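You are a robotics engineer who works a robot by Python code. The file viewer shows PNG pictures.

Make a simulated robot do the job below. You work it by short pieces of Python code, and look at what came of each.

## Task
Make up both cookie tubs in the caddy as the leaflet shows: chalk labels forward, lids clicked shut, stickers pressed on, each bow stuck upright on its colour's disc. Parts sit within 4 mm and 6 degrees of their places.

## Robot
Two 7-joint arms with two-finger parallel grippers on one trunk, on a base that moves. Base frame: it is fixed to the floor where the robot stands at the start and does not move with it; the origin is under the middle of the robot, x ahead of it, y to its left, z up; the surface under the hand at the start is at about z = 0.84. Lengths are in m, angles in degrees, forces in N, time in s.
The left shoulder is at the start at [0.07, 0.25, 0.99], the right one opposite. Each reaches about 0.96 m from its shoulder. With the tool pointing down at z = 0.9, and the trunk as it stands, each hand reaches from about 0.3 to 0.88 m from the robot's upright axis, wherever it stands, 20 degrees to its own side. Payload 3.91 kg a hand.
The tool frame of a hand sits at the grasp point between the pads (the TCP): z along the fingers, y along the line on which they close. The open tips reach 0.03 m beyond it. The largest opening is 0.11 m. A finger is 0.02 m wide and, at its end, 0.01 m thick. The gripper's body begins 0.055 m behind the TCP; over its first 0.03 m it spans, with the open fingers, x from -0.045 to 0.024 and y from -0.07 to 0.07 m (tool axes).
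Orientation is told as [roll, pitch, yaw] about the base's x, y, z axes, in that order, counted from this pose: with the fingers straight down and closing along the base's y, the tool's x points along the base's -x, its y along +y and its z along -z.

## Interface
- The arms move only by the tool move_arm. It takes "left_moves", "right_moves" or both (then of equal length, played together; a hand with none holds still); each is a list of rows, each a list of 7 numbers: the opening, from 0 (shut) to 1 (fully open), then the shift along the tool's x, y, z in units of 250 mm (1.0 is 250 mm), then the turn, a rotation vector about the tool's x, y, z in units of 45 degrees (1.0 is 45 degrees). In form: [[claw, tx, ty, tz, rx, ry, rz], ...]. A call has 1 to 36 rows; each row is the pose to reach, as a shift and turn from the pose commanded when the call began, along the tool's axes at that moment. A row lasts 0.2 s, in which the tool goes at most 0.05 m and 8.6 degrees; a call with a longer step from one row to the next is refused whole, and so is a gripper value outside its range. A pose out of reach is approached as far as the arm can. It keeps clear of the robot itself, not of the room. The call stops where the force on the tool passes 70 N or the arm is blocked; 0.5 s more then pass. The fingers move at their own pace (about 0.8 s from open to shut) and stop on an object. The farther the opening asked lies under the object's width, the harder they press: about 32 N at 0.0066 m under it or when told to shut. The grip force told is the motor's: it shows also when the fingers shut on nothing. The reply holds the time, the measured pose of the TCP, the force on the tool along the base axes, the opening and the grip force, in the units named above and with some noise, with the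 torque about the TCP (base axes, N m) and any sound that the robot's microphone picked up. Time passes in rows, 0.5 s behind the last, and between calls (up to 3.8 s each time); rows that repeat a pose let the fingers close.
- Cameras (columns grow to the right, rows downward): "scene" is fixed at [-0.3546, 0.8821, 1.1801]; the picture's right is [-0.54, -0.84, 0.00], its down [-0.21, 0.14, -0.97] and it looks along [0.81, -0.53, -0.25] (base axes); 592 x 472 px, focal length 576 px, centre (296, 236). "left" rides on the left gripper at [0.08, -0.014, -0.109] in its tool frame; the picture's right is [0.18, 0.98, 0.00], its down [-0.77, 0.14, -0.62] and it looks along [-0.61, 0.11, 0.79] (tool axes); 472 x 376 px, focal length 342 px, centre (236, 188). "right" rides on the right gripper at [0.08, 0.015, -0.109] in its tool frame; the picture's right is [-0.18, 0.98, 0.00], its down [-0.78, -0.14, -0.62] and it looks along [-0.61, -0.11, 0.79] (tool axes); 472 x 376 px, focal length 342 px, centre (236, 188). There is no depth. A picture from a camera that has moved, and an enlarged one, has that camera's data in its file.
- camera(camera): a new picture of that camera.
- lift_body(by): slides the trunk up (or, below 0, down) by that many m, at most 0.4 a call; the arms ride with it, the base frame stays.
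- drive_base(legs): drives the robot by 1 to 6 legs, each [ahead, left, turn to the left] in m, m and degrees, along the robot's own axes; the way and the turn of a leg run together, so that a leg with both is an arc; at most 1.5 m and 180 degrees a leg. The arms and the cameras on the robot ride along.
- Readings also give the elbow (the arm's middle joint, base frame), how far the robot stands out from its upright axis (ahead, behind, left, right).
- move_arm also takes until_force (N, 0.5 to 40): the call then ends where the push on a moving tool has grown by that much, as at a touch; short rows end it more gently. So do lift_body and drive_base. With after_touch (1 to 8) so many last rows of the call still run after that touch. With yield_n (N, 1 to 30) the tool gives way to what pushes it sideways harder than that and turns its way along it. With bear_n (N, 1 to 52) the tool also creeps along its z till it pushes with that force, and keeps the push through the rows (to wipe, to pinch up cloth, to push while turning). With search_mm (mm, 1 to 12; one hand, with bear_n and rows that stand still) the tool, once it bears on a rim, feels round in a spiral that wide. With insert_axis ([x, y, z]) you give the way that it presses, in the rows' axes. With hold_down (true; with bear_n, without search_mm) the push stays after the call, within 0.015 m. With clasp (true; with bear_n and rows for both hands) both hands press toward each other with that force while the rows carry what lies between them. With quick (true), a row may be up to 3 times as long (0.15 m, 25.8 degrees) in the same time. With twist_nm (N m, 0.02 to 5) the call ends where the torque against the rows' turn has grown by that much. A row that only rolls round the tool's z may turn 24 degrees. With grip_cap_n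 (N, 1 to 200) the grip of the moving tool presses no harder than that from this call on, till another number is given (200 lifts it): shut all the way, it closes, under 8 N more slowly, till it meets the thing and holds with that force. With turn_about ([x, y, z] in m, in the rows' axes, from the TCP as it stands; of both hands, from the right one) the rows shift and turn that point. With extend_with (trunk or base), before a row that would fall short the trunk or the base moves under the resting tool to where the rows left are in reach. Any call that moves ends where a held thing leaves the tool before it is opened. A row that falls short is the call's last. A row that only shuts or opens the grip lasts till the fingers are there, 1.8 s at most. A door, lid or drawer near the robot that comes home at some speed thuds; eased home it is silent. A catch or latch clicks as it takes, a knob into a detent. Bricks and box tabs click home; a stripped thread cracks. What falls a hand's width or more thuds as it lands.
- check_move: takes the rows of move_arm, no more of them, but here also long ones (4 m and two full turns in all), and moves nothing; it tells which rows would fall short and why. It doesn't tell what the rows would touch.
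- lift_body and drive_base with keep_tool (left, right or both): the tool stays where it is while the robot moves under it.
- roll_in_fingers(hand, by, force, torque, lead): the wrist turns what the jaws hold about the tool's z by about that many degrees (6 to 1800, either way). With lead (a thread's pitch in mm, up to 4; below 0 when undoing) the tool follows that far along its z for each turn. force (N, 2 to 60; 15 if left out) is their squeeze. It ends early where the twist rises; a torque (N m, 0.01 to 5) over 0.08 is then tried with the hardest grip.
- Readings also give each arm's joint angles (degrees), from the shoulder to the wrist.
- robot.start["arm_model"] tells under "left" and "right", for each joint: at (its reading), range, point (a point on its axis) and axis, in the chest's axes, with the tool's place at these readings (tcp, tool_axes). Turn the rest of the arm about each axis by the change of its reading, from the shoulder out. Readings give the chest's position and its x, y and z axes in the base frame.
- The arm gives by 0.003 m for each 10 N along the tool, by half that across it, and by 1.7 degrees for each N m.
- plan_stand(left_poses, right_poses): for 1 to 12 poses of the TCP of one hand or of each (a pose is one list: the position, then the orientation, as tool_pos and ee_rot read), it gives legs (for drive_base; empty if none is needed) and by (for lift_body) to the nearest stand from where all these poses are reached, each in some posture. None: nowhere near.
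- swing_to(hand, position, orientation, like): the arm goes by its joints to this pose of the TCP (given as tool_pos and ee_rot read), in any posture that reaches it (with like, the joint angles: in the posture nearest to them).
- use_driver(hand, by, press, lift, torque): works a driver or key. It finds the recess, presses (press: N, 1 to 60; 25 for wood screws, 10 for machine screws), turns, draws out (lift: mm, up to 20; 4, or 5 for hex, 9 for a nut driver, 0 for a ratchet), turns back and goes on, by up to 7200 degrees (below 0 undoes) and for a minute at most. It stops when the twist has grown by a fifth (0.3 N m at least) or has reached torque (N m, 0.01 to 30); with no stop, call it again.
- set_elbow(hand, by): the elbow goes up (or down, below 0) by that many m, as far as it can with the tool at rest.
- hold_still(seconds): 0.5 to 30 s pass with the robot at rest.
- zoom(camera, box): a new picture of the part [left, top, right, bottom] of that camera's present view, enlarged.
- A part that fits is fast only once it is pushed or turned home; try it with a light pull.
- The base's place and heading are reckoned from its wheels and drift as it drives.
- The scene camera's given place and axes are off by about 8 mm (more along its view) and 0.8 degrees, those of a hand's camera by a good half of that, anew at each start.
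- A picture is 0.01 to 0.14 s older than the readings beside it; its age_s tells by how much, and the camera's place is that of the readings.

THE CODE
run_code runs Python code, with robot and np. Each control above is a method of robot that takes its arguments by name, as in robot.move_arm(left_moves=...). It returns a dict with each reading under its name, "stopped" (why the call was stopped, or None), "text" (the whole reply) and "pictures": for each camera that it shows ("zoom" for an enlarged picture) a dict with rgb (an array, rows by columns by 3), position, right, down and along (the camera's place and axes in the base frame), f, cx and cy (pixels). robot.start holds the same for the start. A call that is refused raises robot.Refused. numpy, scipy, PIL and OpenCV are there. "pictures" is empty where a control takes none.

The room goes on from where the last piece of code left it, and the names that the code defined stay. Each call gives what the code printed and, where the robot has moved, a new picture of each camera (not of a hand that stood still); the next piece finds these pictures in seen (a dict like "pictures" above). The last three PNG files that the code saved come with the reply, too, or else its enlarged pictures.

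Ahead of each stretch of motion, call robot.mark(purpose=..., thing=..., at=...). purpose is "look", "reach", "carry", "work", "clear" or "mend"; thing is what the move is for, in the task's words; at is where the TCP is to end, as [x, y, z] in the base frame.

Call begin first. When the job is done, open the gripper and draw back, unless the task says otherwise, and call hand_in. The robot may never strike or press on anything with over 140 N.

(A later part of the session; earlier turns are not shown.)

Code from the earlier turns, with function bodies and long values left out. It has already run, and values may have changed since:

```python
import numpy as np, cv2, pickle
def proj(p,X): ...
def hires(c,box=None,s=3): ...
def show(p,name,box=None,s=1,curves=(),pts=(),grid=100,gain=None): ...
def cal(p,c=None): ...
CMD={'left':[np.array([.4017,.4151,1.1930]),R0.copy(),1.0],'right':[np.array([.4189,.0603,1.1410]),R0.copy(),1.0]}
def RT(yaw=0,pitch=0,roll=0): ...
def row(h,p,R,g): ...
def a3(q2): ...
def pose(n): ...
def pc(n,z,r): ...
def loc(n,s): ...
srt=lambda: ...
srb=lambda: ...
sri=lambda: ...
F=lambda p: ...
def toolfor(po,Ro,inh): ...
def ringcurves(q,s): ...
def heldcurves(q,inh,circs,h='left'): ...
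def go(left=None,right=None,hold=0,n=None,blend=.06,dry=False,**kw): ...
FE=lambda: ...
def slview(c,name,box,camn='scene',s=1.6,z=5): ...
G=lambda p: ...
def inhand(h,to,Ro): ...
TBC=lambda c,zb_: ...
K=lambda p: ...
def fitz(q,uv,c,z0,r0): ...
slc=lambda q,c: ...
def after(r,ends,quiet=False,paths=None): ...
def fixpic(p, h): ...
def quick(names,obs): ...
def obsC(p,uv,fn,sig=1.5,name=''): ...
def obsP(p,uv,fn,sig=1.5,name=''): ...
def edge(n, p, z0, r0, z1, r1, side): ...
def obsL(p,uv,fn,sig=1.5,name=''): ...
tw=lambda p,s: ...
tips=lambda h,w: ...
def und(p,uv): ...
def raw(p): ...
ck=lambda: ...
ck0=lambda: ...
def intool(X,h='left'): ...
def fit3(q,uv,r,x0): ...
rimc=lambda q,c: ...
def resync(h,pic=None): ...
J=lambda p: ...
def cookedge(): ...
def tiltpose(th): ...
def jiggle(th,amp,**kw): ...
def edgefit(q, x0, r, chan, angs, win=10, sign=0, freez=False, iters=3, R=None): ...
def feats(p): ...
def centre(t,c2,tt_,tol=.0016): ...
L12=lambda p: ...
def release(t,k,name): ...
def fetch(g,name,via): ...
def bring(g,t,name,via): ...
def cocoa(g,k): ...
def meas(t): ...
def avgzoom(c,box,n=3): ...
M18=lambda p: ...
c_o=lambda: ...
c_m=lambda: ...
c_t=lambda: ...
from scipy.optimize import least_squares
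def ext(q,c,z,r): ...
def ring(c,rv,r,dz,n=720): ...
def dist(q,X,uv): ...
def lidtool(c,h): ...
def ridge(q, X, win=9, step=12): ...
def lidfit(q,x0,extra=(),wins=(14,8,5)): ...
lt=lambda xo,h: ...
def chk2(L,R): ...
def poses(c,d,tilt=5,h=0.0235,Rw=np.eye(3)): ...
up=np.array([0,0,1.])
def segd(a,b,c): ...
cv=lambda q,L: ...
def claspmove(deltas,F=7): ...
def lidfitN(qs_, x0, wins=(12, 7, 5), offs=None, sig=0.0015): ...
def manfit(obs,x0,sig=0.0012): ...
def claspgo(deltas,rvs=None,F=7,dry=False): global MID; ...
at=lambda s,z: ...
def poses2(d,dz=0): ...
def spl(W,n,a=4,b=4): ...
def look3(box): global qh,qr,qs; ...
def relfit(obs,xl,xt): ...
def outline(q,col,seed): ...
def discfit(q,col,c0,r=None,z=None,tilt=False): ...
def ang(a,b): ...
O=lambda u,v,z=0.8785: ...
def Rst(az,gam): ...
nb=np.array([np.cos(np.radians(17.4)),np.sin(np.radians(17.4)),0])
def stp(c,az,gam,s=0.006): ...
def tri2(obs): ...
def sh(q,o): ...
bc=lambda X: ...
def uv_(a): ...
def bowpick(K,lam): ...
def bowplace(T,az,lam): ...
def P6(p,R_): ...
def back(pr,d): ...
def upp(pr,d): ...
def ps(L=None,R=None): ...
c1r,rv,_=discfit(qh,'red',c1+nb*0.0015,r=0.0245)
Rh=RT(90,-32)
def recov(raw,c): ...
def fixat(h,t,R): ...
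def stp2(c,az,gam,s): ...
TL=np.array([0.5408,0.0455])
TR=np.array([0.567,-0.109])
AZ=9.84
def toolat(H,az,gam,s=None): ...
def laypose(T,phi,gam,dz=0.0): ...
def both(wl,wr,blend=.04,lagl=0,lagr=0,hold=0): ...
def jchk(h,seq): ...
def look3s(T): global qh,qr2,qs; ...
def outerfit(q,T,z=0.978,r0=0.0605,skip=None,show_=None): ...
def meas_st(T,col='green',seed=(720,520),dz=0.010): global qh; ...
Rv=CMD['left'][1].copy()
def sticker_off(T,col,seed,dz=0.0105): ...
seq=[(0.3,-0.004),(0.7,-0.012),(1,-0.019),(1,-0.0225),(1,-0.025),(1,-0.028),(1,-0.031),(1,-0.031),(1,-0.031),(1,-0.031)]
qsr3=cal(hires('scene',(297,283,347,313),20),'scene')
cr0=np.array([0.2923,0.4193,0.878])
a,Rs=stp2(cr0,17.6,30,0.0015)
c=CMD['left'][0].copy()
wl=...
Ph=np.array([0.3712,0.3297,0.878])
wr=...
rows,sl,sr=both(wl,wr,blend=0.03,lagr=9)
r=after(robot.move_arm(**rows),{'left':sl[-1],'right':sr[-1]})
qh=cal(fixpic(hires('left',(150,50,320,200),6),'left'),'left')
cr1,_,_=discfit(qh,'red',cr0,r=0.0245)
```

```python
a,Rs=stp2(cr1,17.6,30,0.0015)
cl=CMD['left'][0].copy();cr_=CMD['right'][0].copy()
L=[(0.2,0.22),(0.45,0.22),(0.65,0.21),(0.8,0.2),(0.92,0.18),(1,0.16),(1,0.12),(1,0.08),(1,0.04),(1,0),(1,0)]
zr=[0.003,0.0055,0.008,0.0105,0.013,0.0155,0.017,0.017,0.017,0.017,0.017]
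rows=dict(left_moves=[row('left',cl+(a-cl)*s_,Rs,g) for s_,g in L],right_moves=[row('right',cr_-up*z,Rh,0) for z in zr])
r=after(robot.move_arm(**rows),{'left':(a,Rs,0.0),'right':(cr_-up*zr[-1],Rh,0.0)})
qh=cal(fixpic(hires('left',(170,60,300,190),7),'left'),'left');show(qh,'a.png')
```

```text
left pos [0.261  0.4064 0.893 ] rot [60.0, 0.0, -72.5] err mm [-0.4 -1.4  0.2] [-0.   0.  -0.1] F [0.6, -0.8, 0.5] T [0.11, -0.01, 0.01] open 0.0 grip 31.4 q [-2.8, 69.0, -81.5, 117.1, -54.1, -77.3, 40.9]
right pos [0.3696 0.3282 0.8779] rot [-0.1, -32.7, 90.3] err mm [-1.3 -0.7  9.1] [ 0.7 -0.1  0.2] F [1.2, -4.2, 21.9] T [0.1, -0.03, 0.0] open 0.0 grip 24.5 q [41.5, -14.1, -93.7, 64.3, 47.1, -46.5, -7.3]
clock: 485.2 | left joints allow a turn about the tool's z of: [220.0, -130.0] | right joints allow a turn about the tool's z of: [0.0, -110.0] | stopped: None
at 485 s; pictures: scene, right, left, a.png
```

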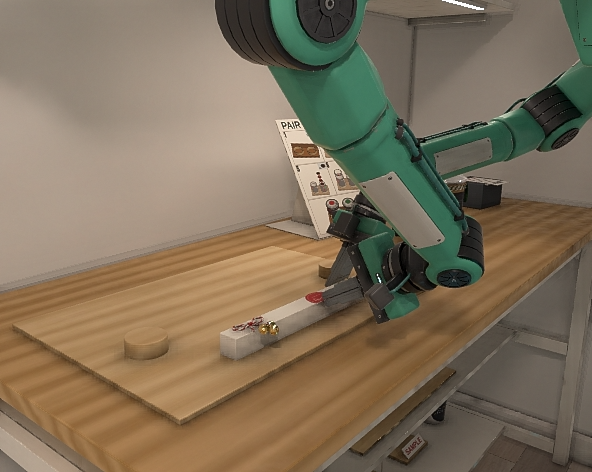

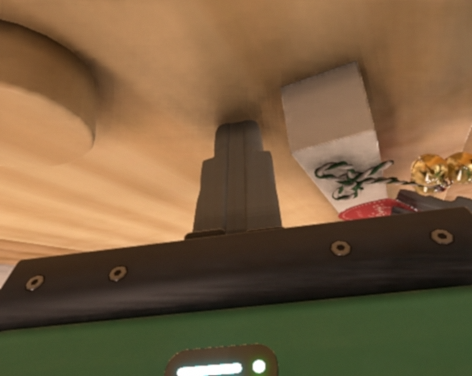

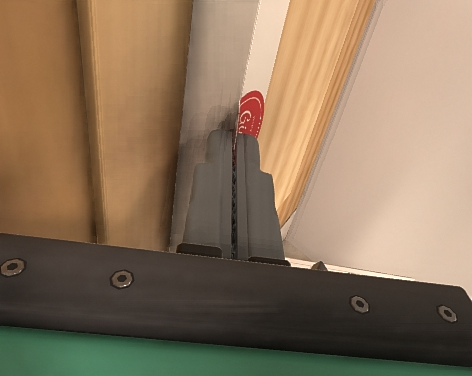

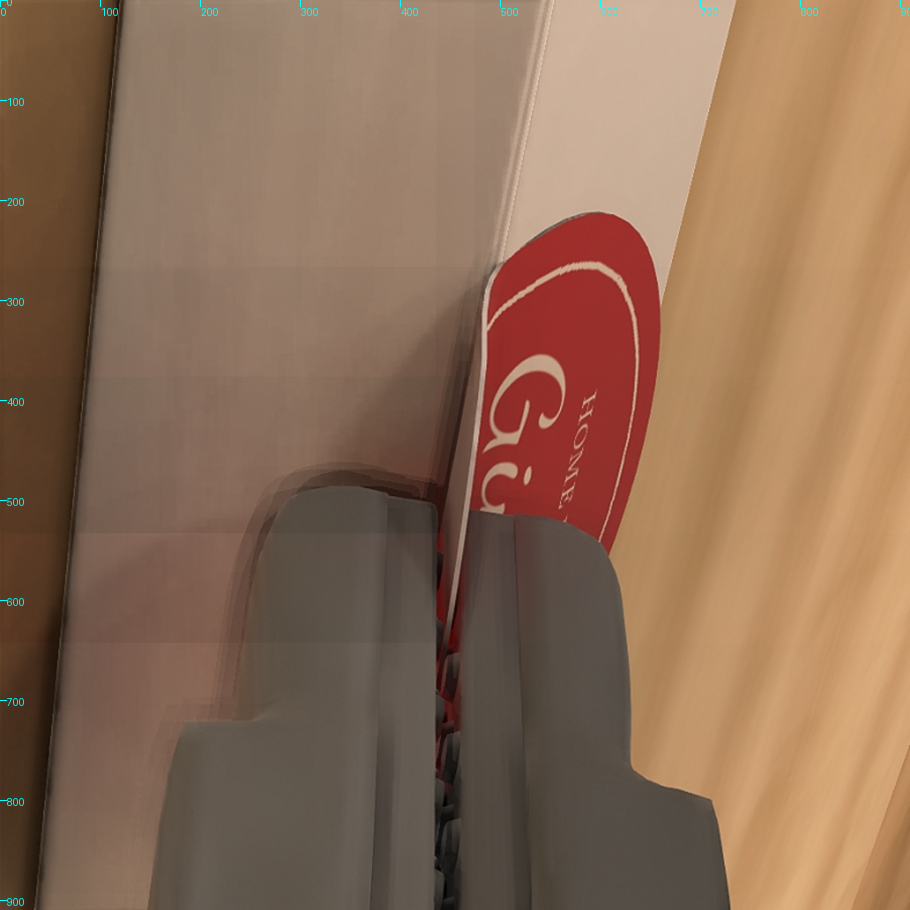

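```python
c=CMD['left'][0].copy()
robot.mark(purpose='work',thing='red Ginger sticker',at=list(map(float,c+up*0.007)))
zs=[0.0015,0.003,0.004,0.005,0.0058,0.0064]
r=after(robot.move_arm(left_moves=[row('left',c+up*z,Rs,0) for z in zs]),{'left':(c+up*zs[-1],Rs,0.)})
print(r['right_force'])
qh=cal(fixpic(hires('left',(170,60,300,190),7),'left'),'left');show(qh,'a.png')
```

```text
left pos [0.261  0.4071 0.8982] rot [59.9, 0.0, -72.4] err mm [-0.3 -0.5 -1. ] [-0.   0.1  0. ] F [-0.8, 0.0, 0.2] T [0.0, -0.01, -0.01] open 0.0 grip 31.9 q [-2.8, 69.6, -81.3, 118.0, -53.9, -77.4, 40.6]
clock: 487.6 | left joints allow a turn about the tool's z of: [220.0, -130.0] | stopped: None
[0.3, -3.3, 20.9]
at 488 s; pictures: scene, left, a.png
```

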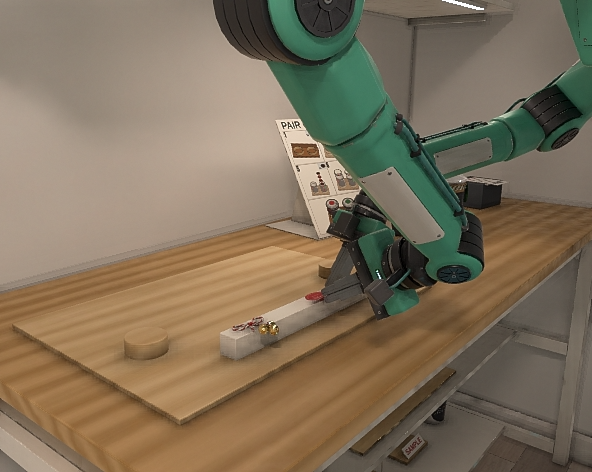

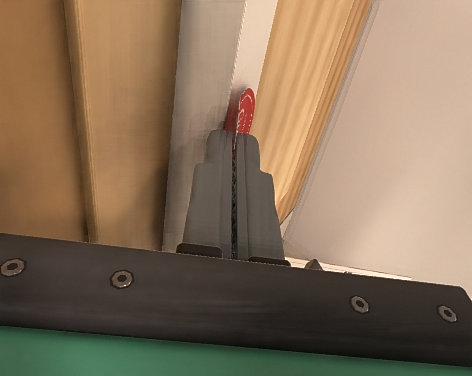

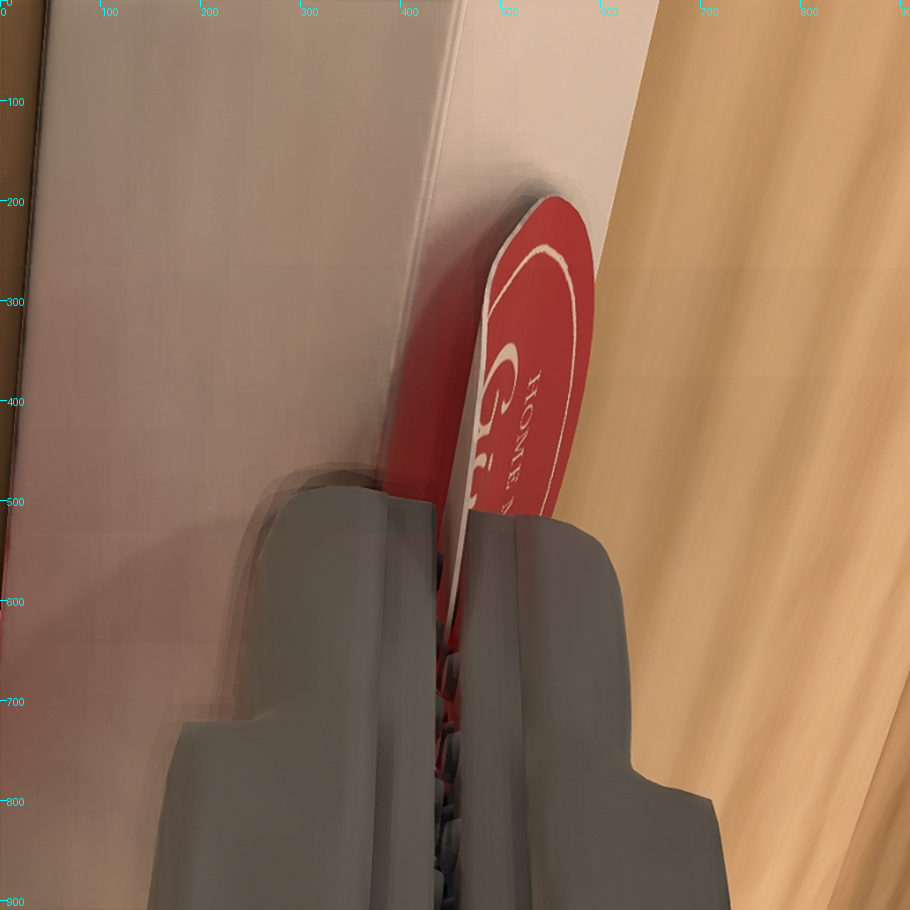

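```python
qgb=fixpic(hires('right',(300,140,472,210),6),'right');show(qgb,'a.png')
T_=TL-uv_(AZ)[:2]*0.003-uv_(AZ+90)[:2]*0.0015
pa,Ra=laypose(T_,42,54,0.012)
c=CMD['left'][0].copy();cr_=CMD['right'][0].copy()
PARK2=(np.array([0.42,-0.17,1.08]),RT(62,-42))
wl=[(c+up*0.03,Rs,0,0.3),(np.array([0.30,0.395,0.97]),Rst(17,40),0,0.45),(np.array([0.43,0.28,1.035]),Rst(13,52),0,0.75),(pa+up*0.02+np.array([-0.01,0.05,0]),Ra,0,0.8),(pa,Ra,0,0.5)]
wr=[(cr_+up*0.05-np.array([0,0.02,0]),Rh,0,0.8),(np.array([0.372,0.16,1.02]),RT(85,-34),0,1.0),(np.array([0.385,-0.03,1.065]),RT(70,-40),0,1.0),(PARK2[0],PARK2[1],0,1.0)]
rows,sl,sr=both(wl,wr,blend=0.03,lagl=1)
jchk('left',sl[::2]);jchk('right',sr[::2])
for a_,b_ in list(zip(sl,sr))[::2]: print(np.round(a_[0],3),np.round(b_[0],3),round(np.linalg.norm(a_[0]-b_[0]),3))
```

```text
22 min dist 0.139 every row is in reach
left [(117, np.float64(0.0), 27), (120, np.float64(0.0), 24), (125, np.float64(0.0), 19), (131, np.float64(0.0), 13), (135, np.float64(0.0), 9), (136, np.float64(0.0), 8), (134, np.float64(0.0), 10), (131, np.float64(0.0), 13), (126, np.float64(0.0), 18), (119, np.float64(0.0), 25), (114, np.float64(0.0), 25)]
right [(64, np.float64(0.0), 9), (78, np.float64(0.0), 15), (95, np.float64(0.0), 26), (109, np.float64(0.0), 35), (120, np.float64(0.0), 24), (129, np.float64(0.0), 15), (132, np.float64(0.0), 12), (132, np.float64(0.0), 12), (132, np.float64(0.0), 12), (132, np.float64(0.0), 12), (132, np.float64(0.0), 12)]
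[0.261 0.407 0.899] [0.371 0.324 0.881] 0.139
[0.261 0.407 0.915] [0.371 0.289 0.932] 0.162
[0.274 0.404 0.942] [0.372 0.222 0.978] 0.209
[0.3   0.393 0.967] [0.373 0.153 1.02 ] 0.256
[0.345 0.355 0.993] [0.378 0.074 1.04 ] 0.287
[0.391 0.315 1.015] [ 0.383 -0.005  1.059] 0.323
[0.433 0.27  1.036] [ 0.398 -0.084  1.071] 0.357
[0.461 0.207 1.048] [ 0.416 -0.154  1.078] 0.366
[0.487 0.145 1.06 ] [ 0.42 -0.17  1.08] 0.322
[0.511 0.084 1.065] [ 0.42 -0.17  1.08] 0.27
[0.519 0.048 1.053] [ 0.42 -0.17  1.08] 0.241
at 488 s; pictures: scene, a.png
```

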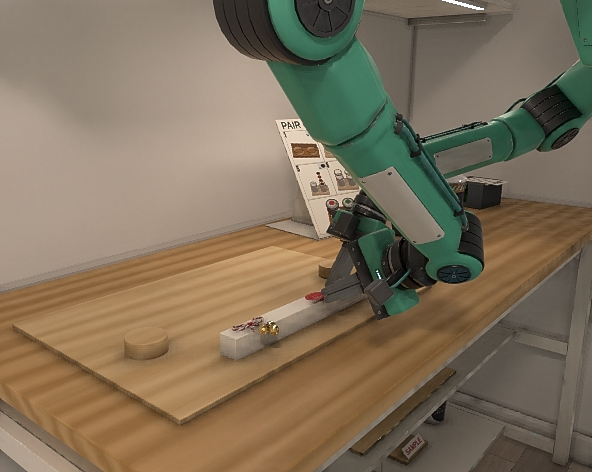

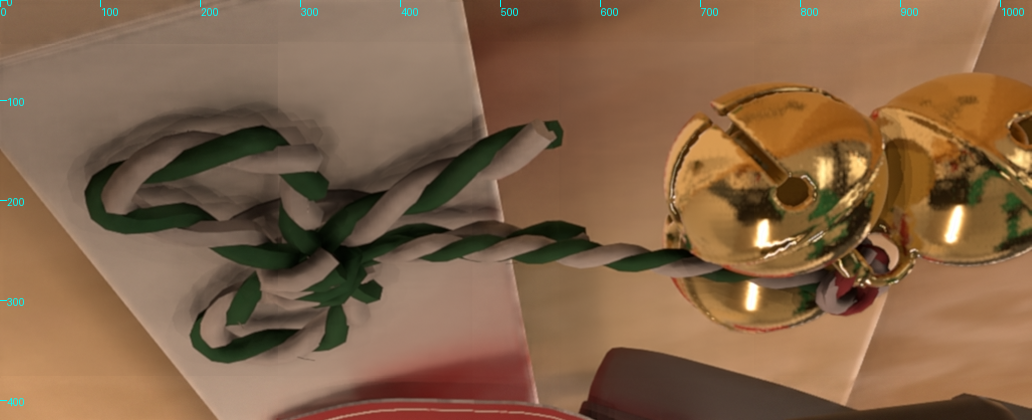

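```python
robot.mark(purpose='carry',thing='red Ginger sticker',at=list(map(float,laypose(TL,0,90)[0])))
r=after(robot.move_arm(**rows),{'left':sl[-1],'right':sr[-1]})
look3s(TL)
```

```text
left pos [0.5204 0.0407 1.0499] rot [36.1, -0.1, -79.9] err mm [-0.   0.3  0.4] [-0.1 -0.1  0.3] F [-0.7, 0.1, -0.6] T [0.02, 0.01, 0.03] open 0.0 grip 31.9 q [40.8, 21.0, -70.9, 113.8, 9.9, -100.7, -9.2]
right pos [ 0.4206 -0.1711  1.0775] rot [-0.2, -42.2, 62.4] err mm [ 0.6 -1.1 -2.5] [ 0.1 -0.2  0.3] F [-0.3, 0.7, -0.2] T [-0.01, 0.01, 0.03] open 0.0 grip 24.8 q [44.4, 66.5, -76.2, 132.6, 53.0, -39.2, 6.6]
clock: 492.9 | left joints allow a turn about the tool's z of: [230.0, -160.0] | right joints allow a turn about the tool's z of: [230.0, -240.0] | stopped: None
at 493 s; pictures: scene, right, left, a.png, b.png, c.png
```

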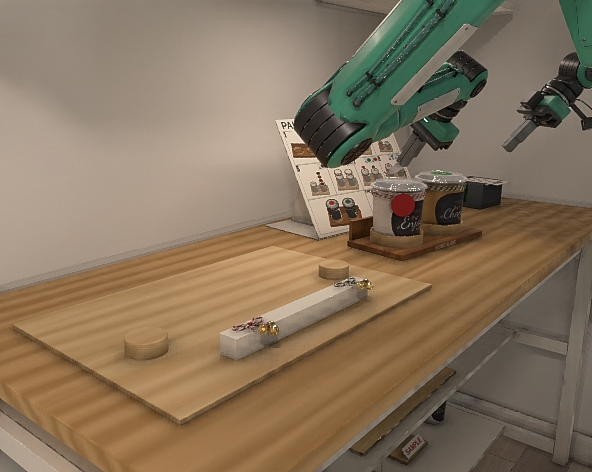

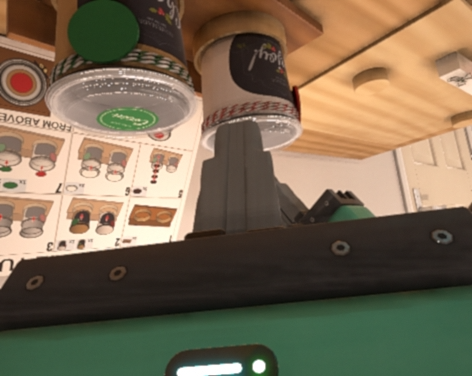

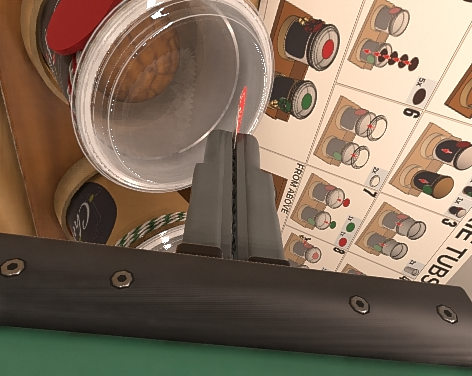

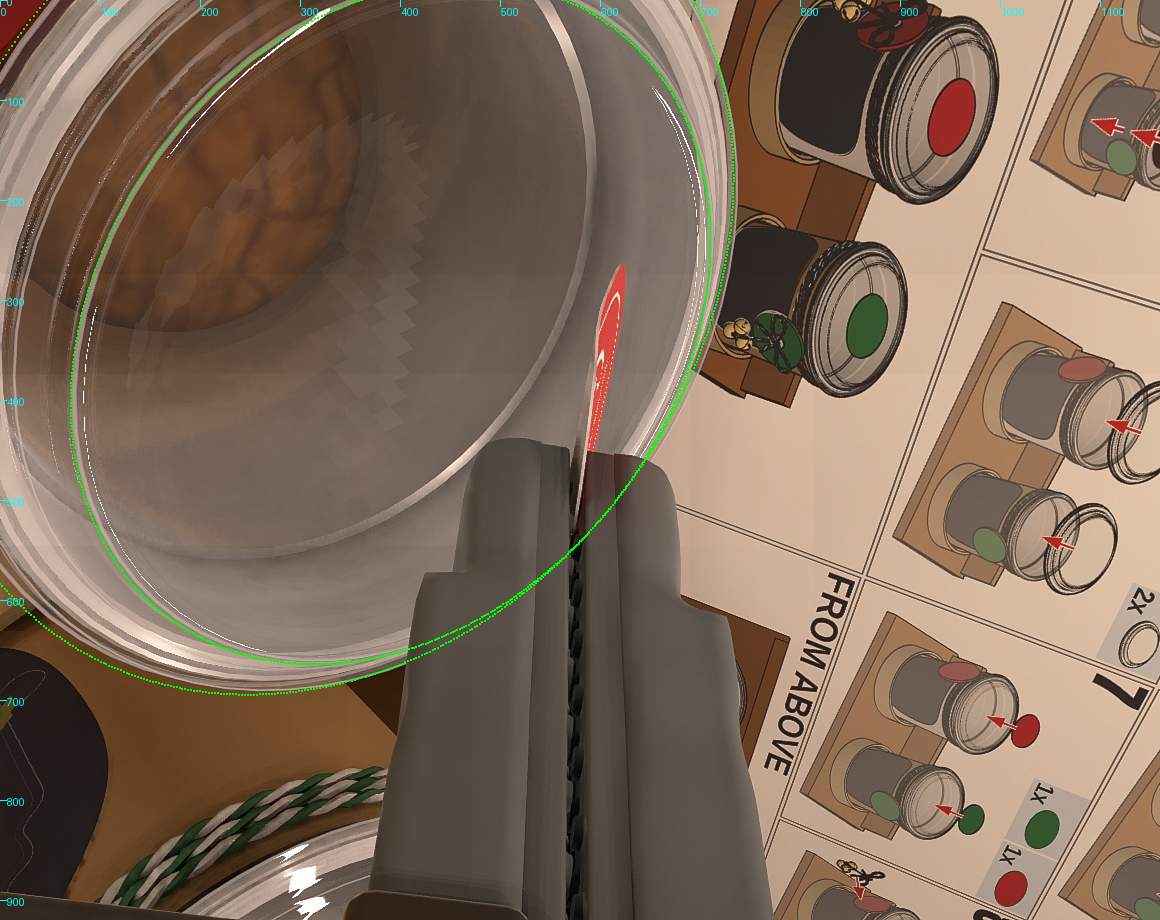

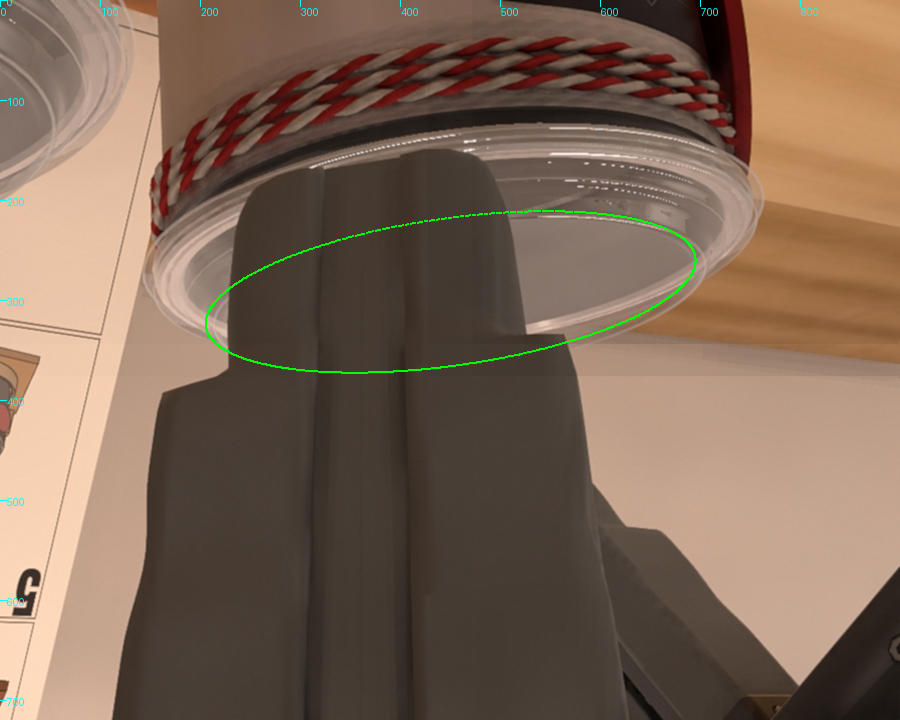

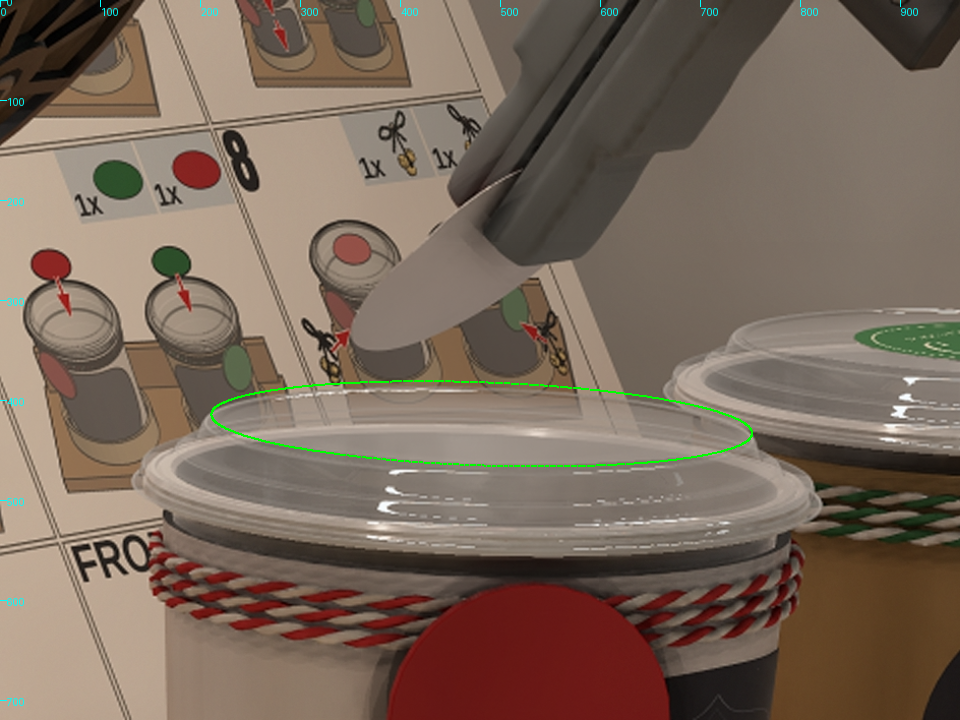

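```python
T_=TL-uv_(AZ)[:2]*0.0014-uv_(AZ+90)[:2]*0.0018
seq=[laypose(T_,46,54,0.002),laypose(T_,34,63),laypose(T_,23,73),laypose(T_,13,82),laypose(T_,6.5,90)]
r=go(left=[(a_,b_,0,0.3) for a_,b_ in seq[:1]]+[(a_,b_,0,0.6) for a_,b_ in seq[1:]],blend=0.003,hold=1)
d,L_=meas_st(TL,'red',dz=0.0105)
qs=cal(hires('scene',(380,166,420,196),24),'scene');show(qs,'c.png')
```

```text
left pos [0.534  0.0427 1.0259] rot [0.0, 0.0, -80.0] err mm [1.6 0.5 0.2] [-0.   0.   0.2] F [0.2, -0.7, -0.4] T [0.02, 0.0, -0.01] open 0.0 grip 31.9 q [43.2, 17.5, -58.8, 97.3, 46.2, -104.5, -18.9]
clock: 495.5 | left joints allow a turn about the tool's z of: [170.0, -200.0] | stopped: None
lid [0.5409 0.0451 0.0601] 46 0.9189142865602338
[0.5403 0.0444] 0.34235991926530496 n,t mm -0.79 -0.55
at 496 s; pictures: scene, left, a.png, c.png
```

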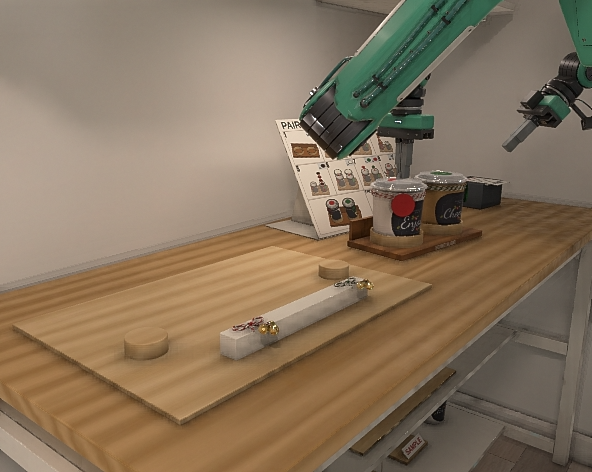

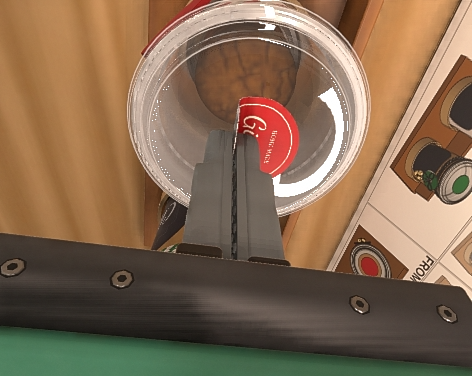

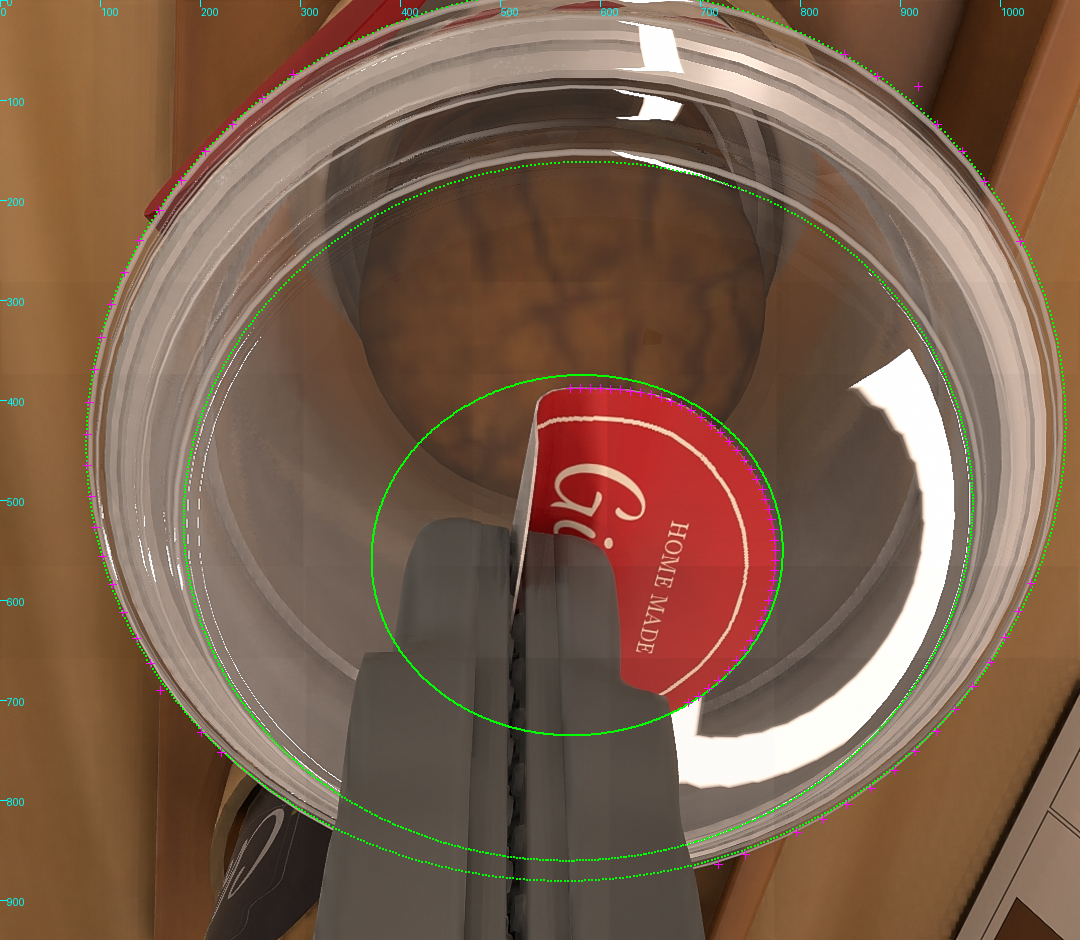

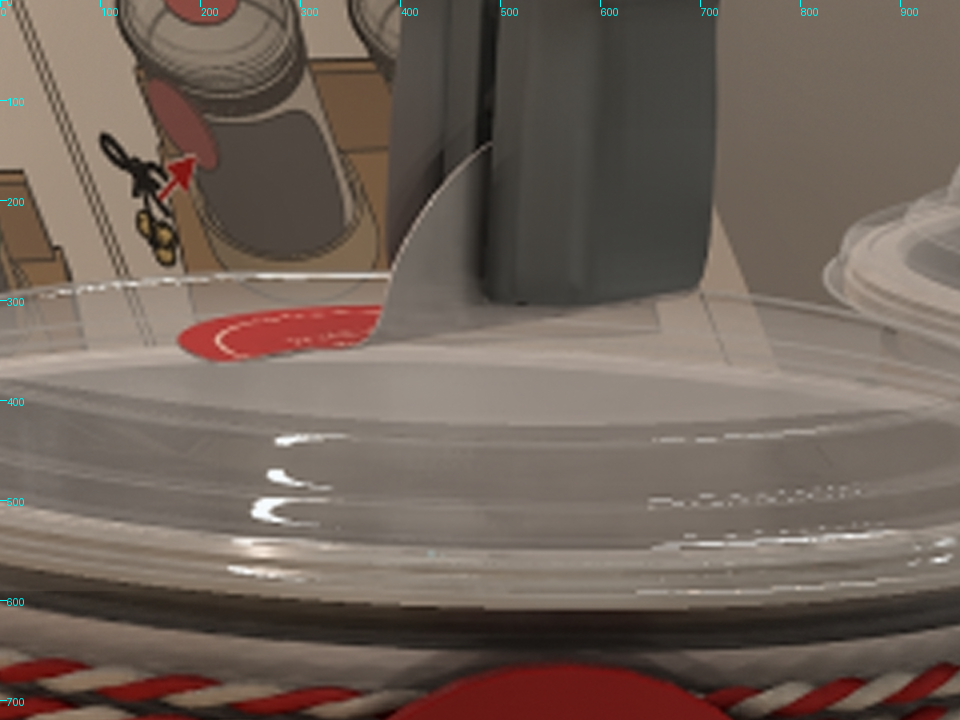

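```python
c=CMD['left'][0]+uv_(AZ)*0.0009+uv_(AZ+90)*0.0003;Rv=CMD['left'][1].copy()
robot.mark(purpose='work',thing='red Ginger sticker',at=list(map(float,c-up*0.005)))
zs=[-0.001,-0.0025,-0.004,-0.0055,-0.0075,-0.0095,-0.0112,-0.0118,-0.0118,-0.0118,-0.0118]
r=after(robot.move_arm(left_moves=[row('left',c+up*z,Rv,0) for z in zs]),{'left':(c+up*zs[-1],Rv,0.)})
print(r['left_mean force'])
qs=cal(hires('scene',(380,166,420,196),24),'scene');show(qs,'b.png')
qh=hires('left',(105,0,375,235),4);show(qh,'a.png')
```

```text
left pos [0.534  0.0415 1.0214] rot [0.3, -0.4, -80.1] err mm [ 0.5 -1.2  7.4] [-0.3 -0.4  0.1] F [-1.4, 0.7, 14.4] T [-0.04, 0.04, -0.01] open 0.0 grip 31.9 q [42.9, 17.5, -58.9, 96.6, 45.7, -103.5, -19.4]
clock: 497.8 | left joints allow a turn about the tool's z of: [170.0, -210.0] | stopped: None
[-0.72, 1.27, 15.26]
at 498 s; pictures: scene, left, b.png, a.png
```

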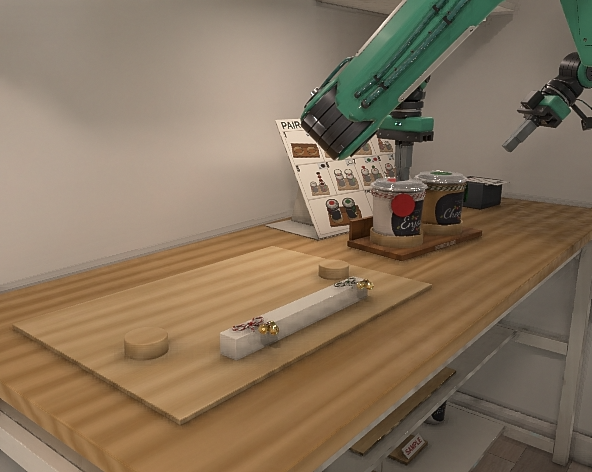

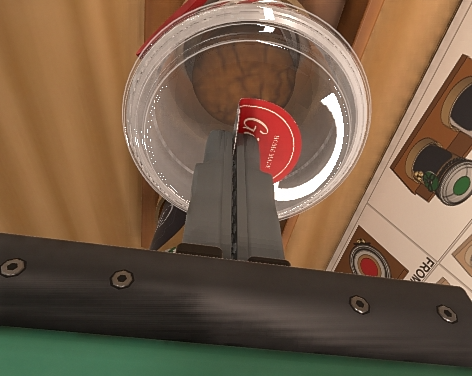

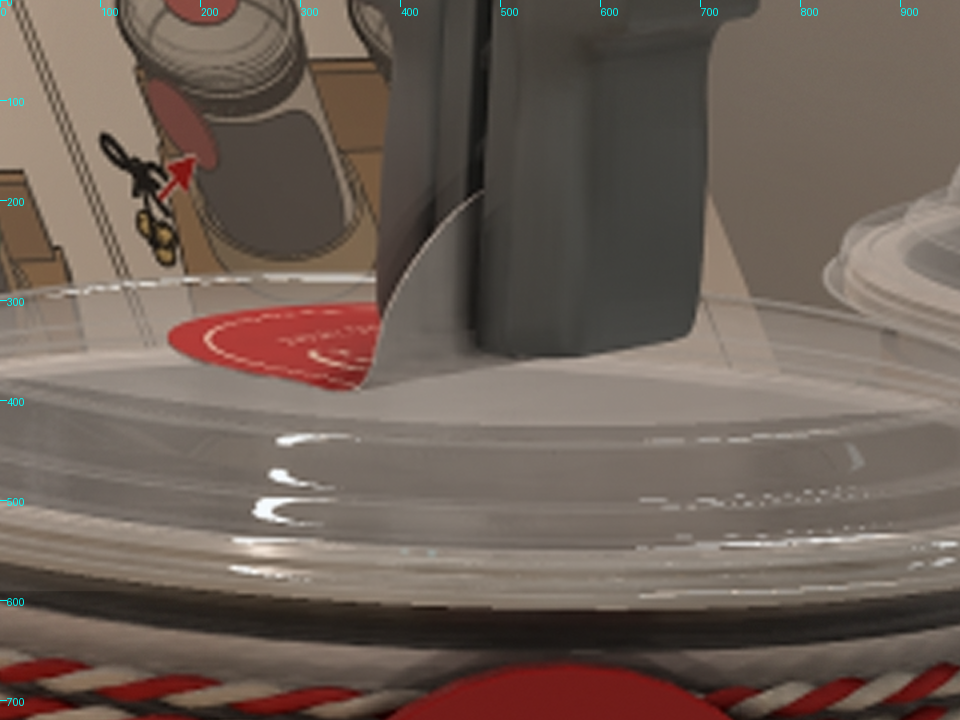

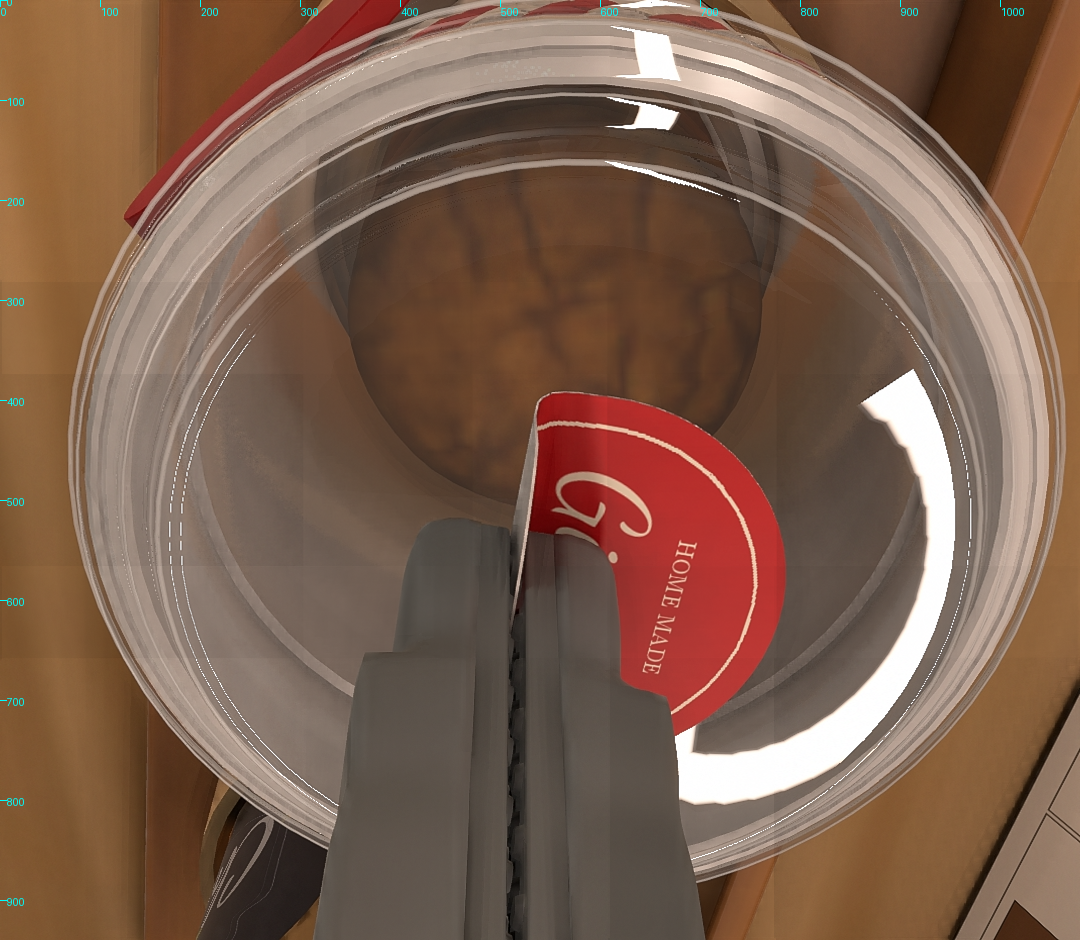

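```python
c=CMD['left'][0].copy()
zs=[0.003,0.0055,0.007,0.008,0.0088,0.0088,0.0088,0.0088]
r=after(robot.move_arm(left_moves=[row('left',c+up*z,Rv,0) for z in zs]),{'left':(c+up*zs[-1],Rv,0.)})
print(r['left_mean force'])
qs=cal(hires('scene',(380,166,420,196),24),'scene');show(qs,'b.png')
qh=hires('left',(105,0,375,235),4);show(qh,'a.png')
```

```text
left pos [0.5347 0.0427 1.0223] rot [0.2, -0.3, -80.0] err mm [ 1.2 -0.  -0.5] [-0.3 -0.2  0.2] F [0.6, -2.1, -1.5] T [-0.08, 0.0, 0.0] open 0.0 grip 32.2 q [43.0, 17.5, -58.9, 97.0, 45.9, -103.9, -19.1]
clock: 499.6 | left joints allow a turn about the tool's z of: [170.0, -200.0] | stopped: None
[0.24, 0.03, -1.22]
at 500 s; pictures: scene, b.png, a.png
```

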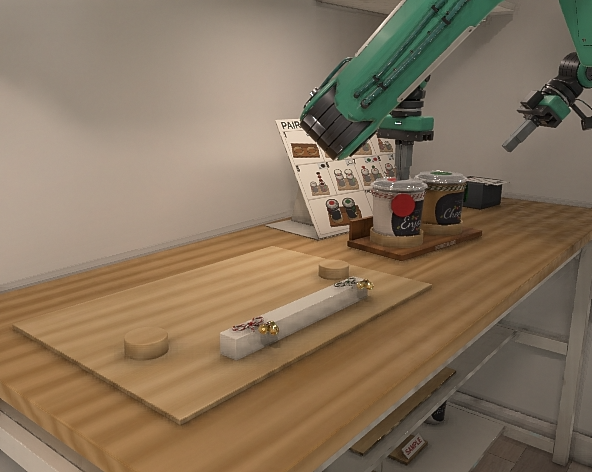

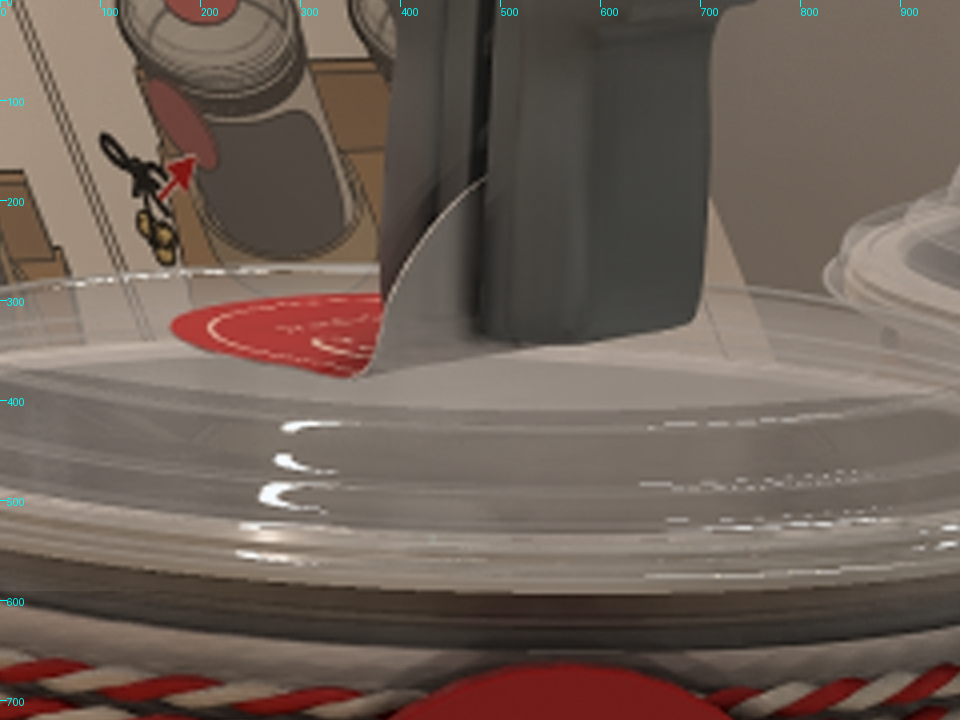

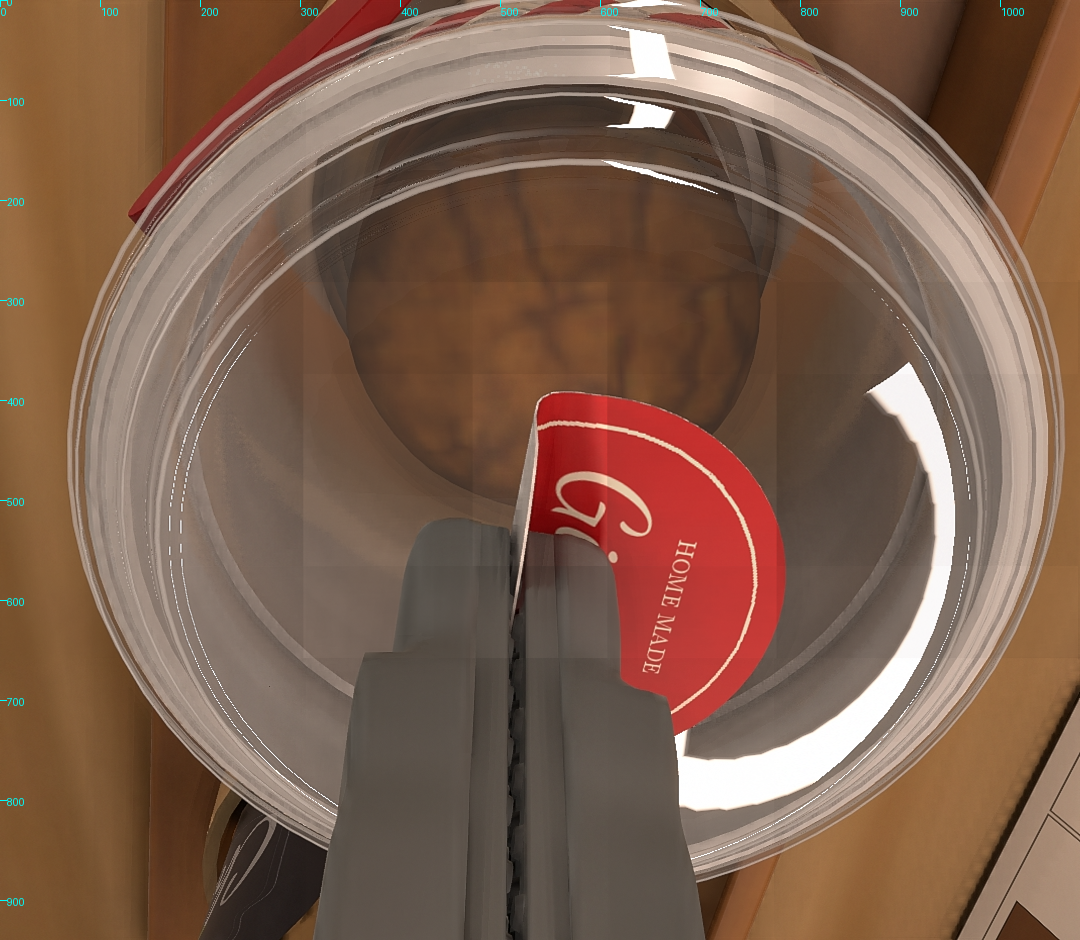

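```python
c=CMD['left'][0].copy()
robot.mark(purpose='clear',thing='red Ginger sticker',at=list(map(float,c+up*0.018)))
seq=[(-0.001,0),(-0.002,0),(-0.002,0.08),(0.0,0.12),(0.006,0.14),(0.013,0.14),(0.018,0.12),(0.020,0.08)]
r=after(robot.move_arm(left_moves=[row('left',c+up*z,Rv,g) for z,g in seq]),{'left':(c+up*seq[-1][0],Rv,seq[-1][1])})
qs=cal(hires('scene',(380,166,420,196),24),'scene');show(qs,'b.png')
qh=cal(fixpic(hires('left',(105,0,375,235),4),'left'),'left');show(qh,'a.png')
L_=sticker_off(TL,'red',(480,430))
qTL=qh
```

```text
left pos [0.5341 0.0426 1.0428] rot [0.0, 0.0, -80.1] err mm [ 0.6 -0.1  0. ] [-0.   0.   0.1] F [0.1, -0.8, 0.1] T [0.0, 0.01, -0.01] open 0.0095 grip 0.1 q [46.7, 18.7, -61.2, 98.3, 50.0, -104.5, -16.4]
clock: 502.1 | left joints allow a turn about the tool's z of: [170.0, -200.0] | stopped: None
lid [0.5396 0.0438 0.0601] 54 0.6492506153985369
[0.5404 0.0432 0.0248] 0.2186943487628655 n,t mm 0.64 -0.73
at 502 s; pictures: scene, left, b.png, a.png
```

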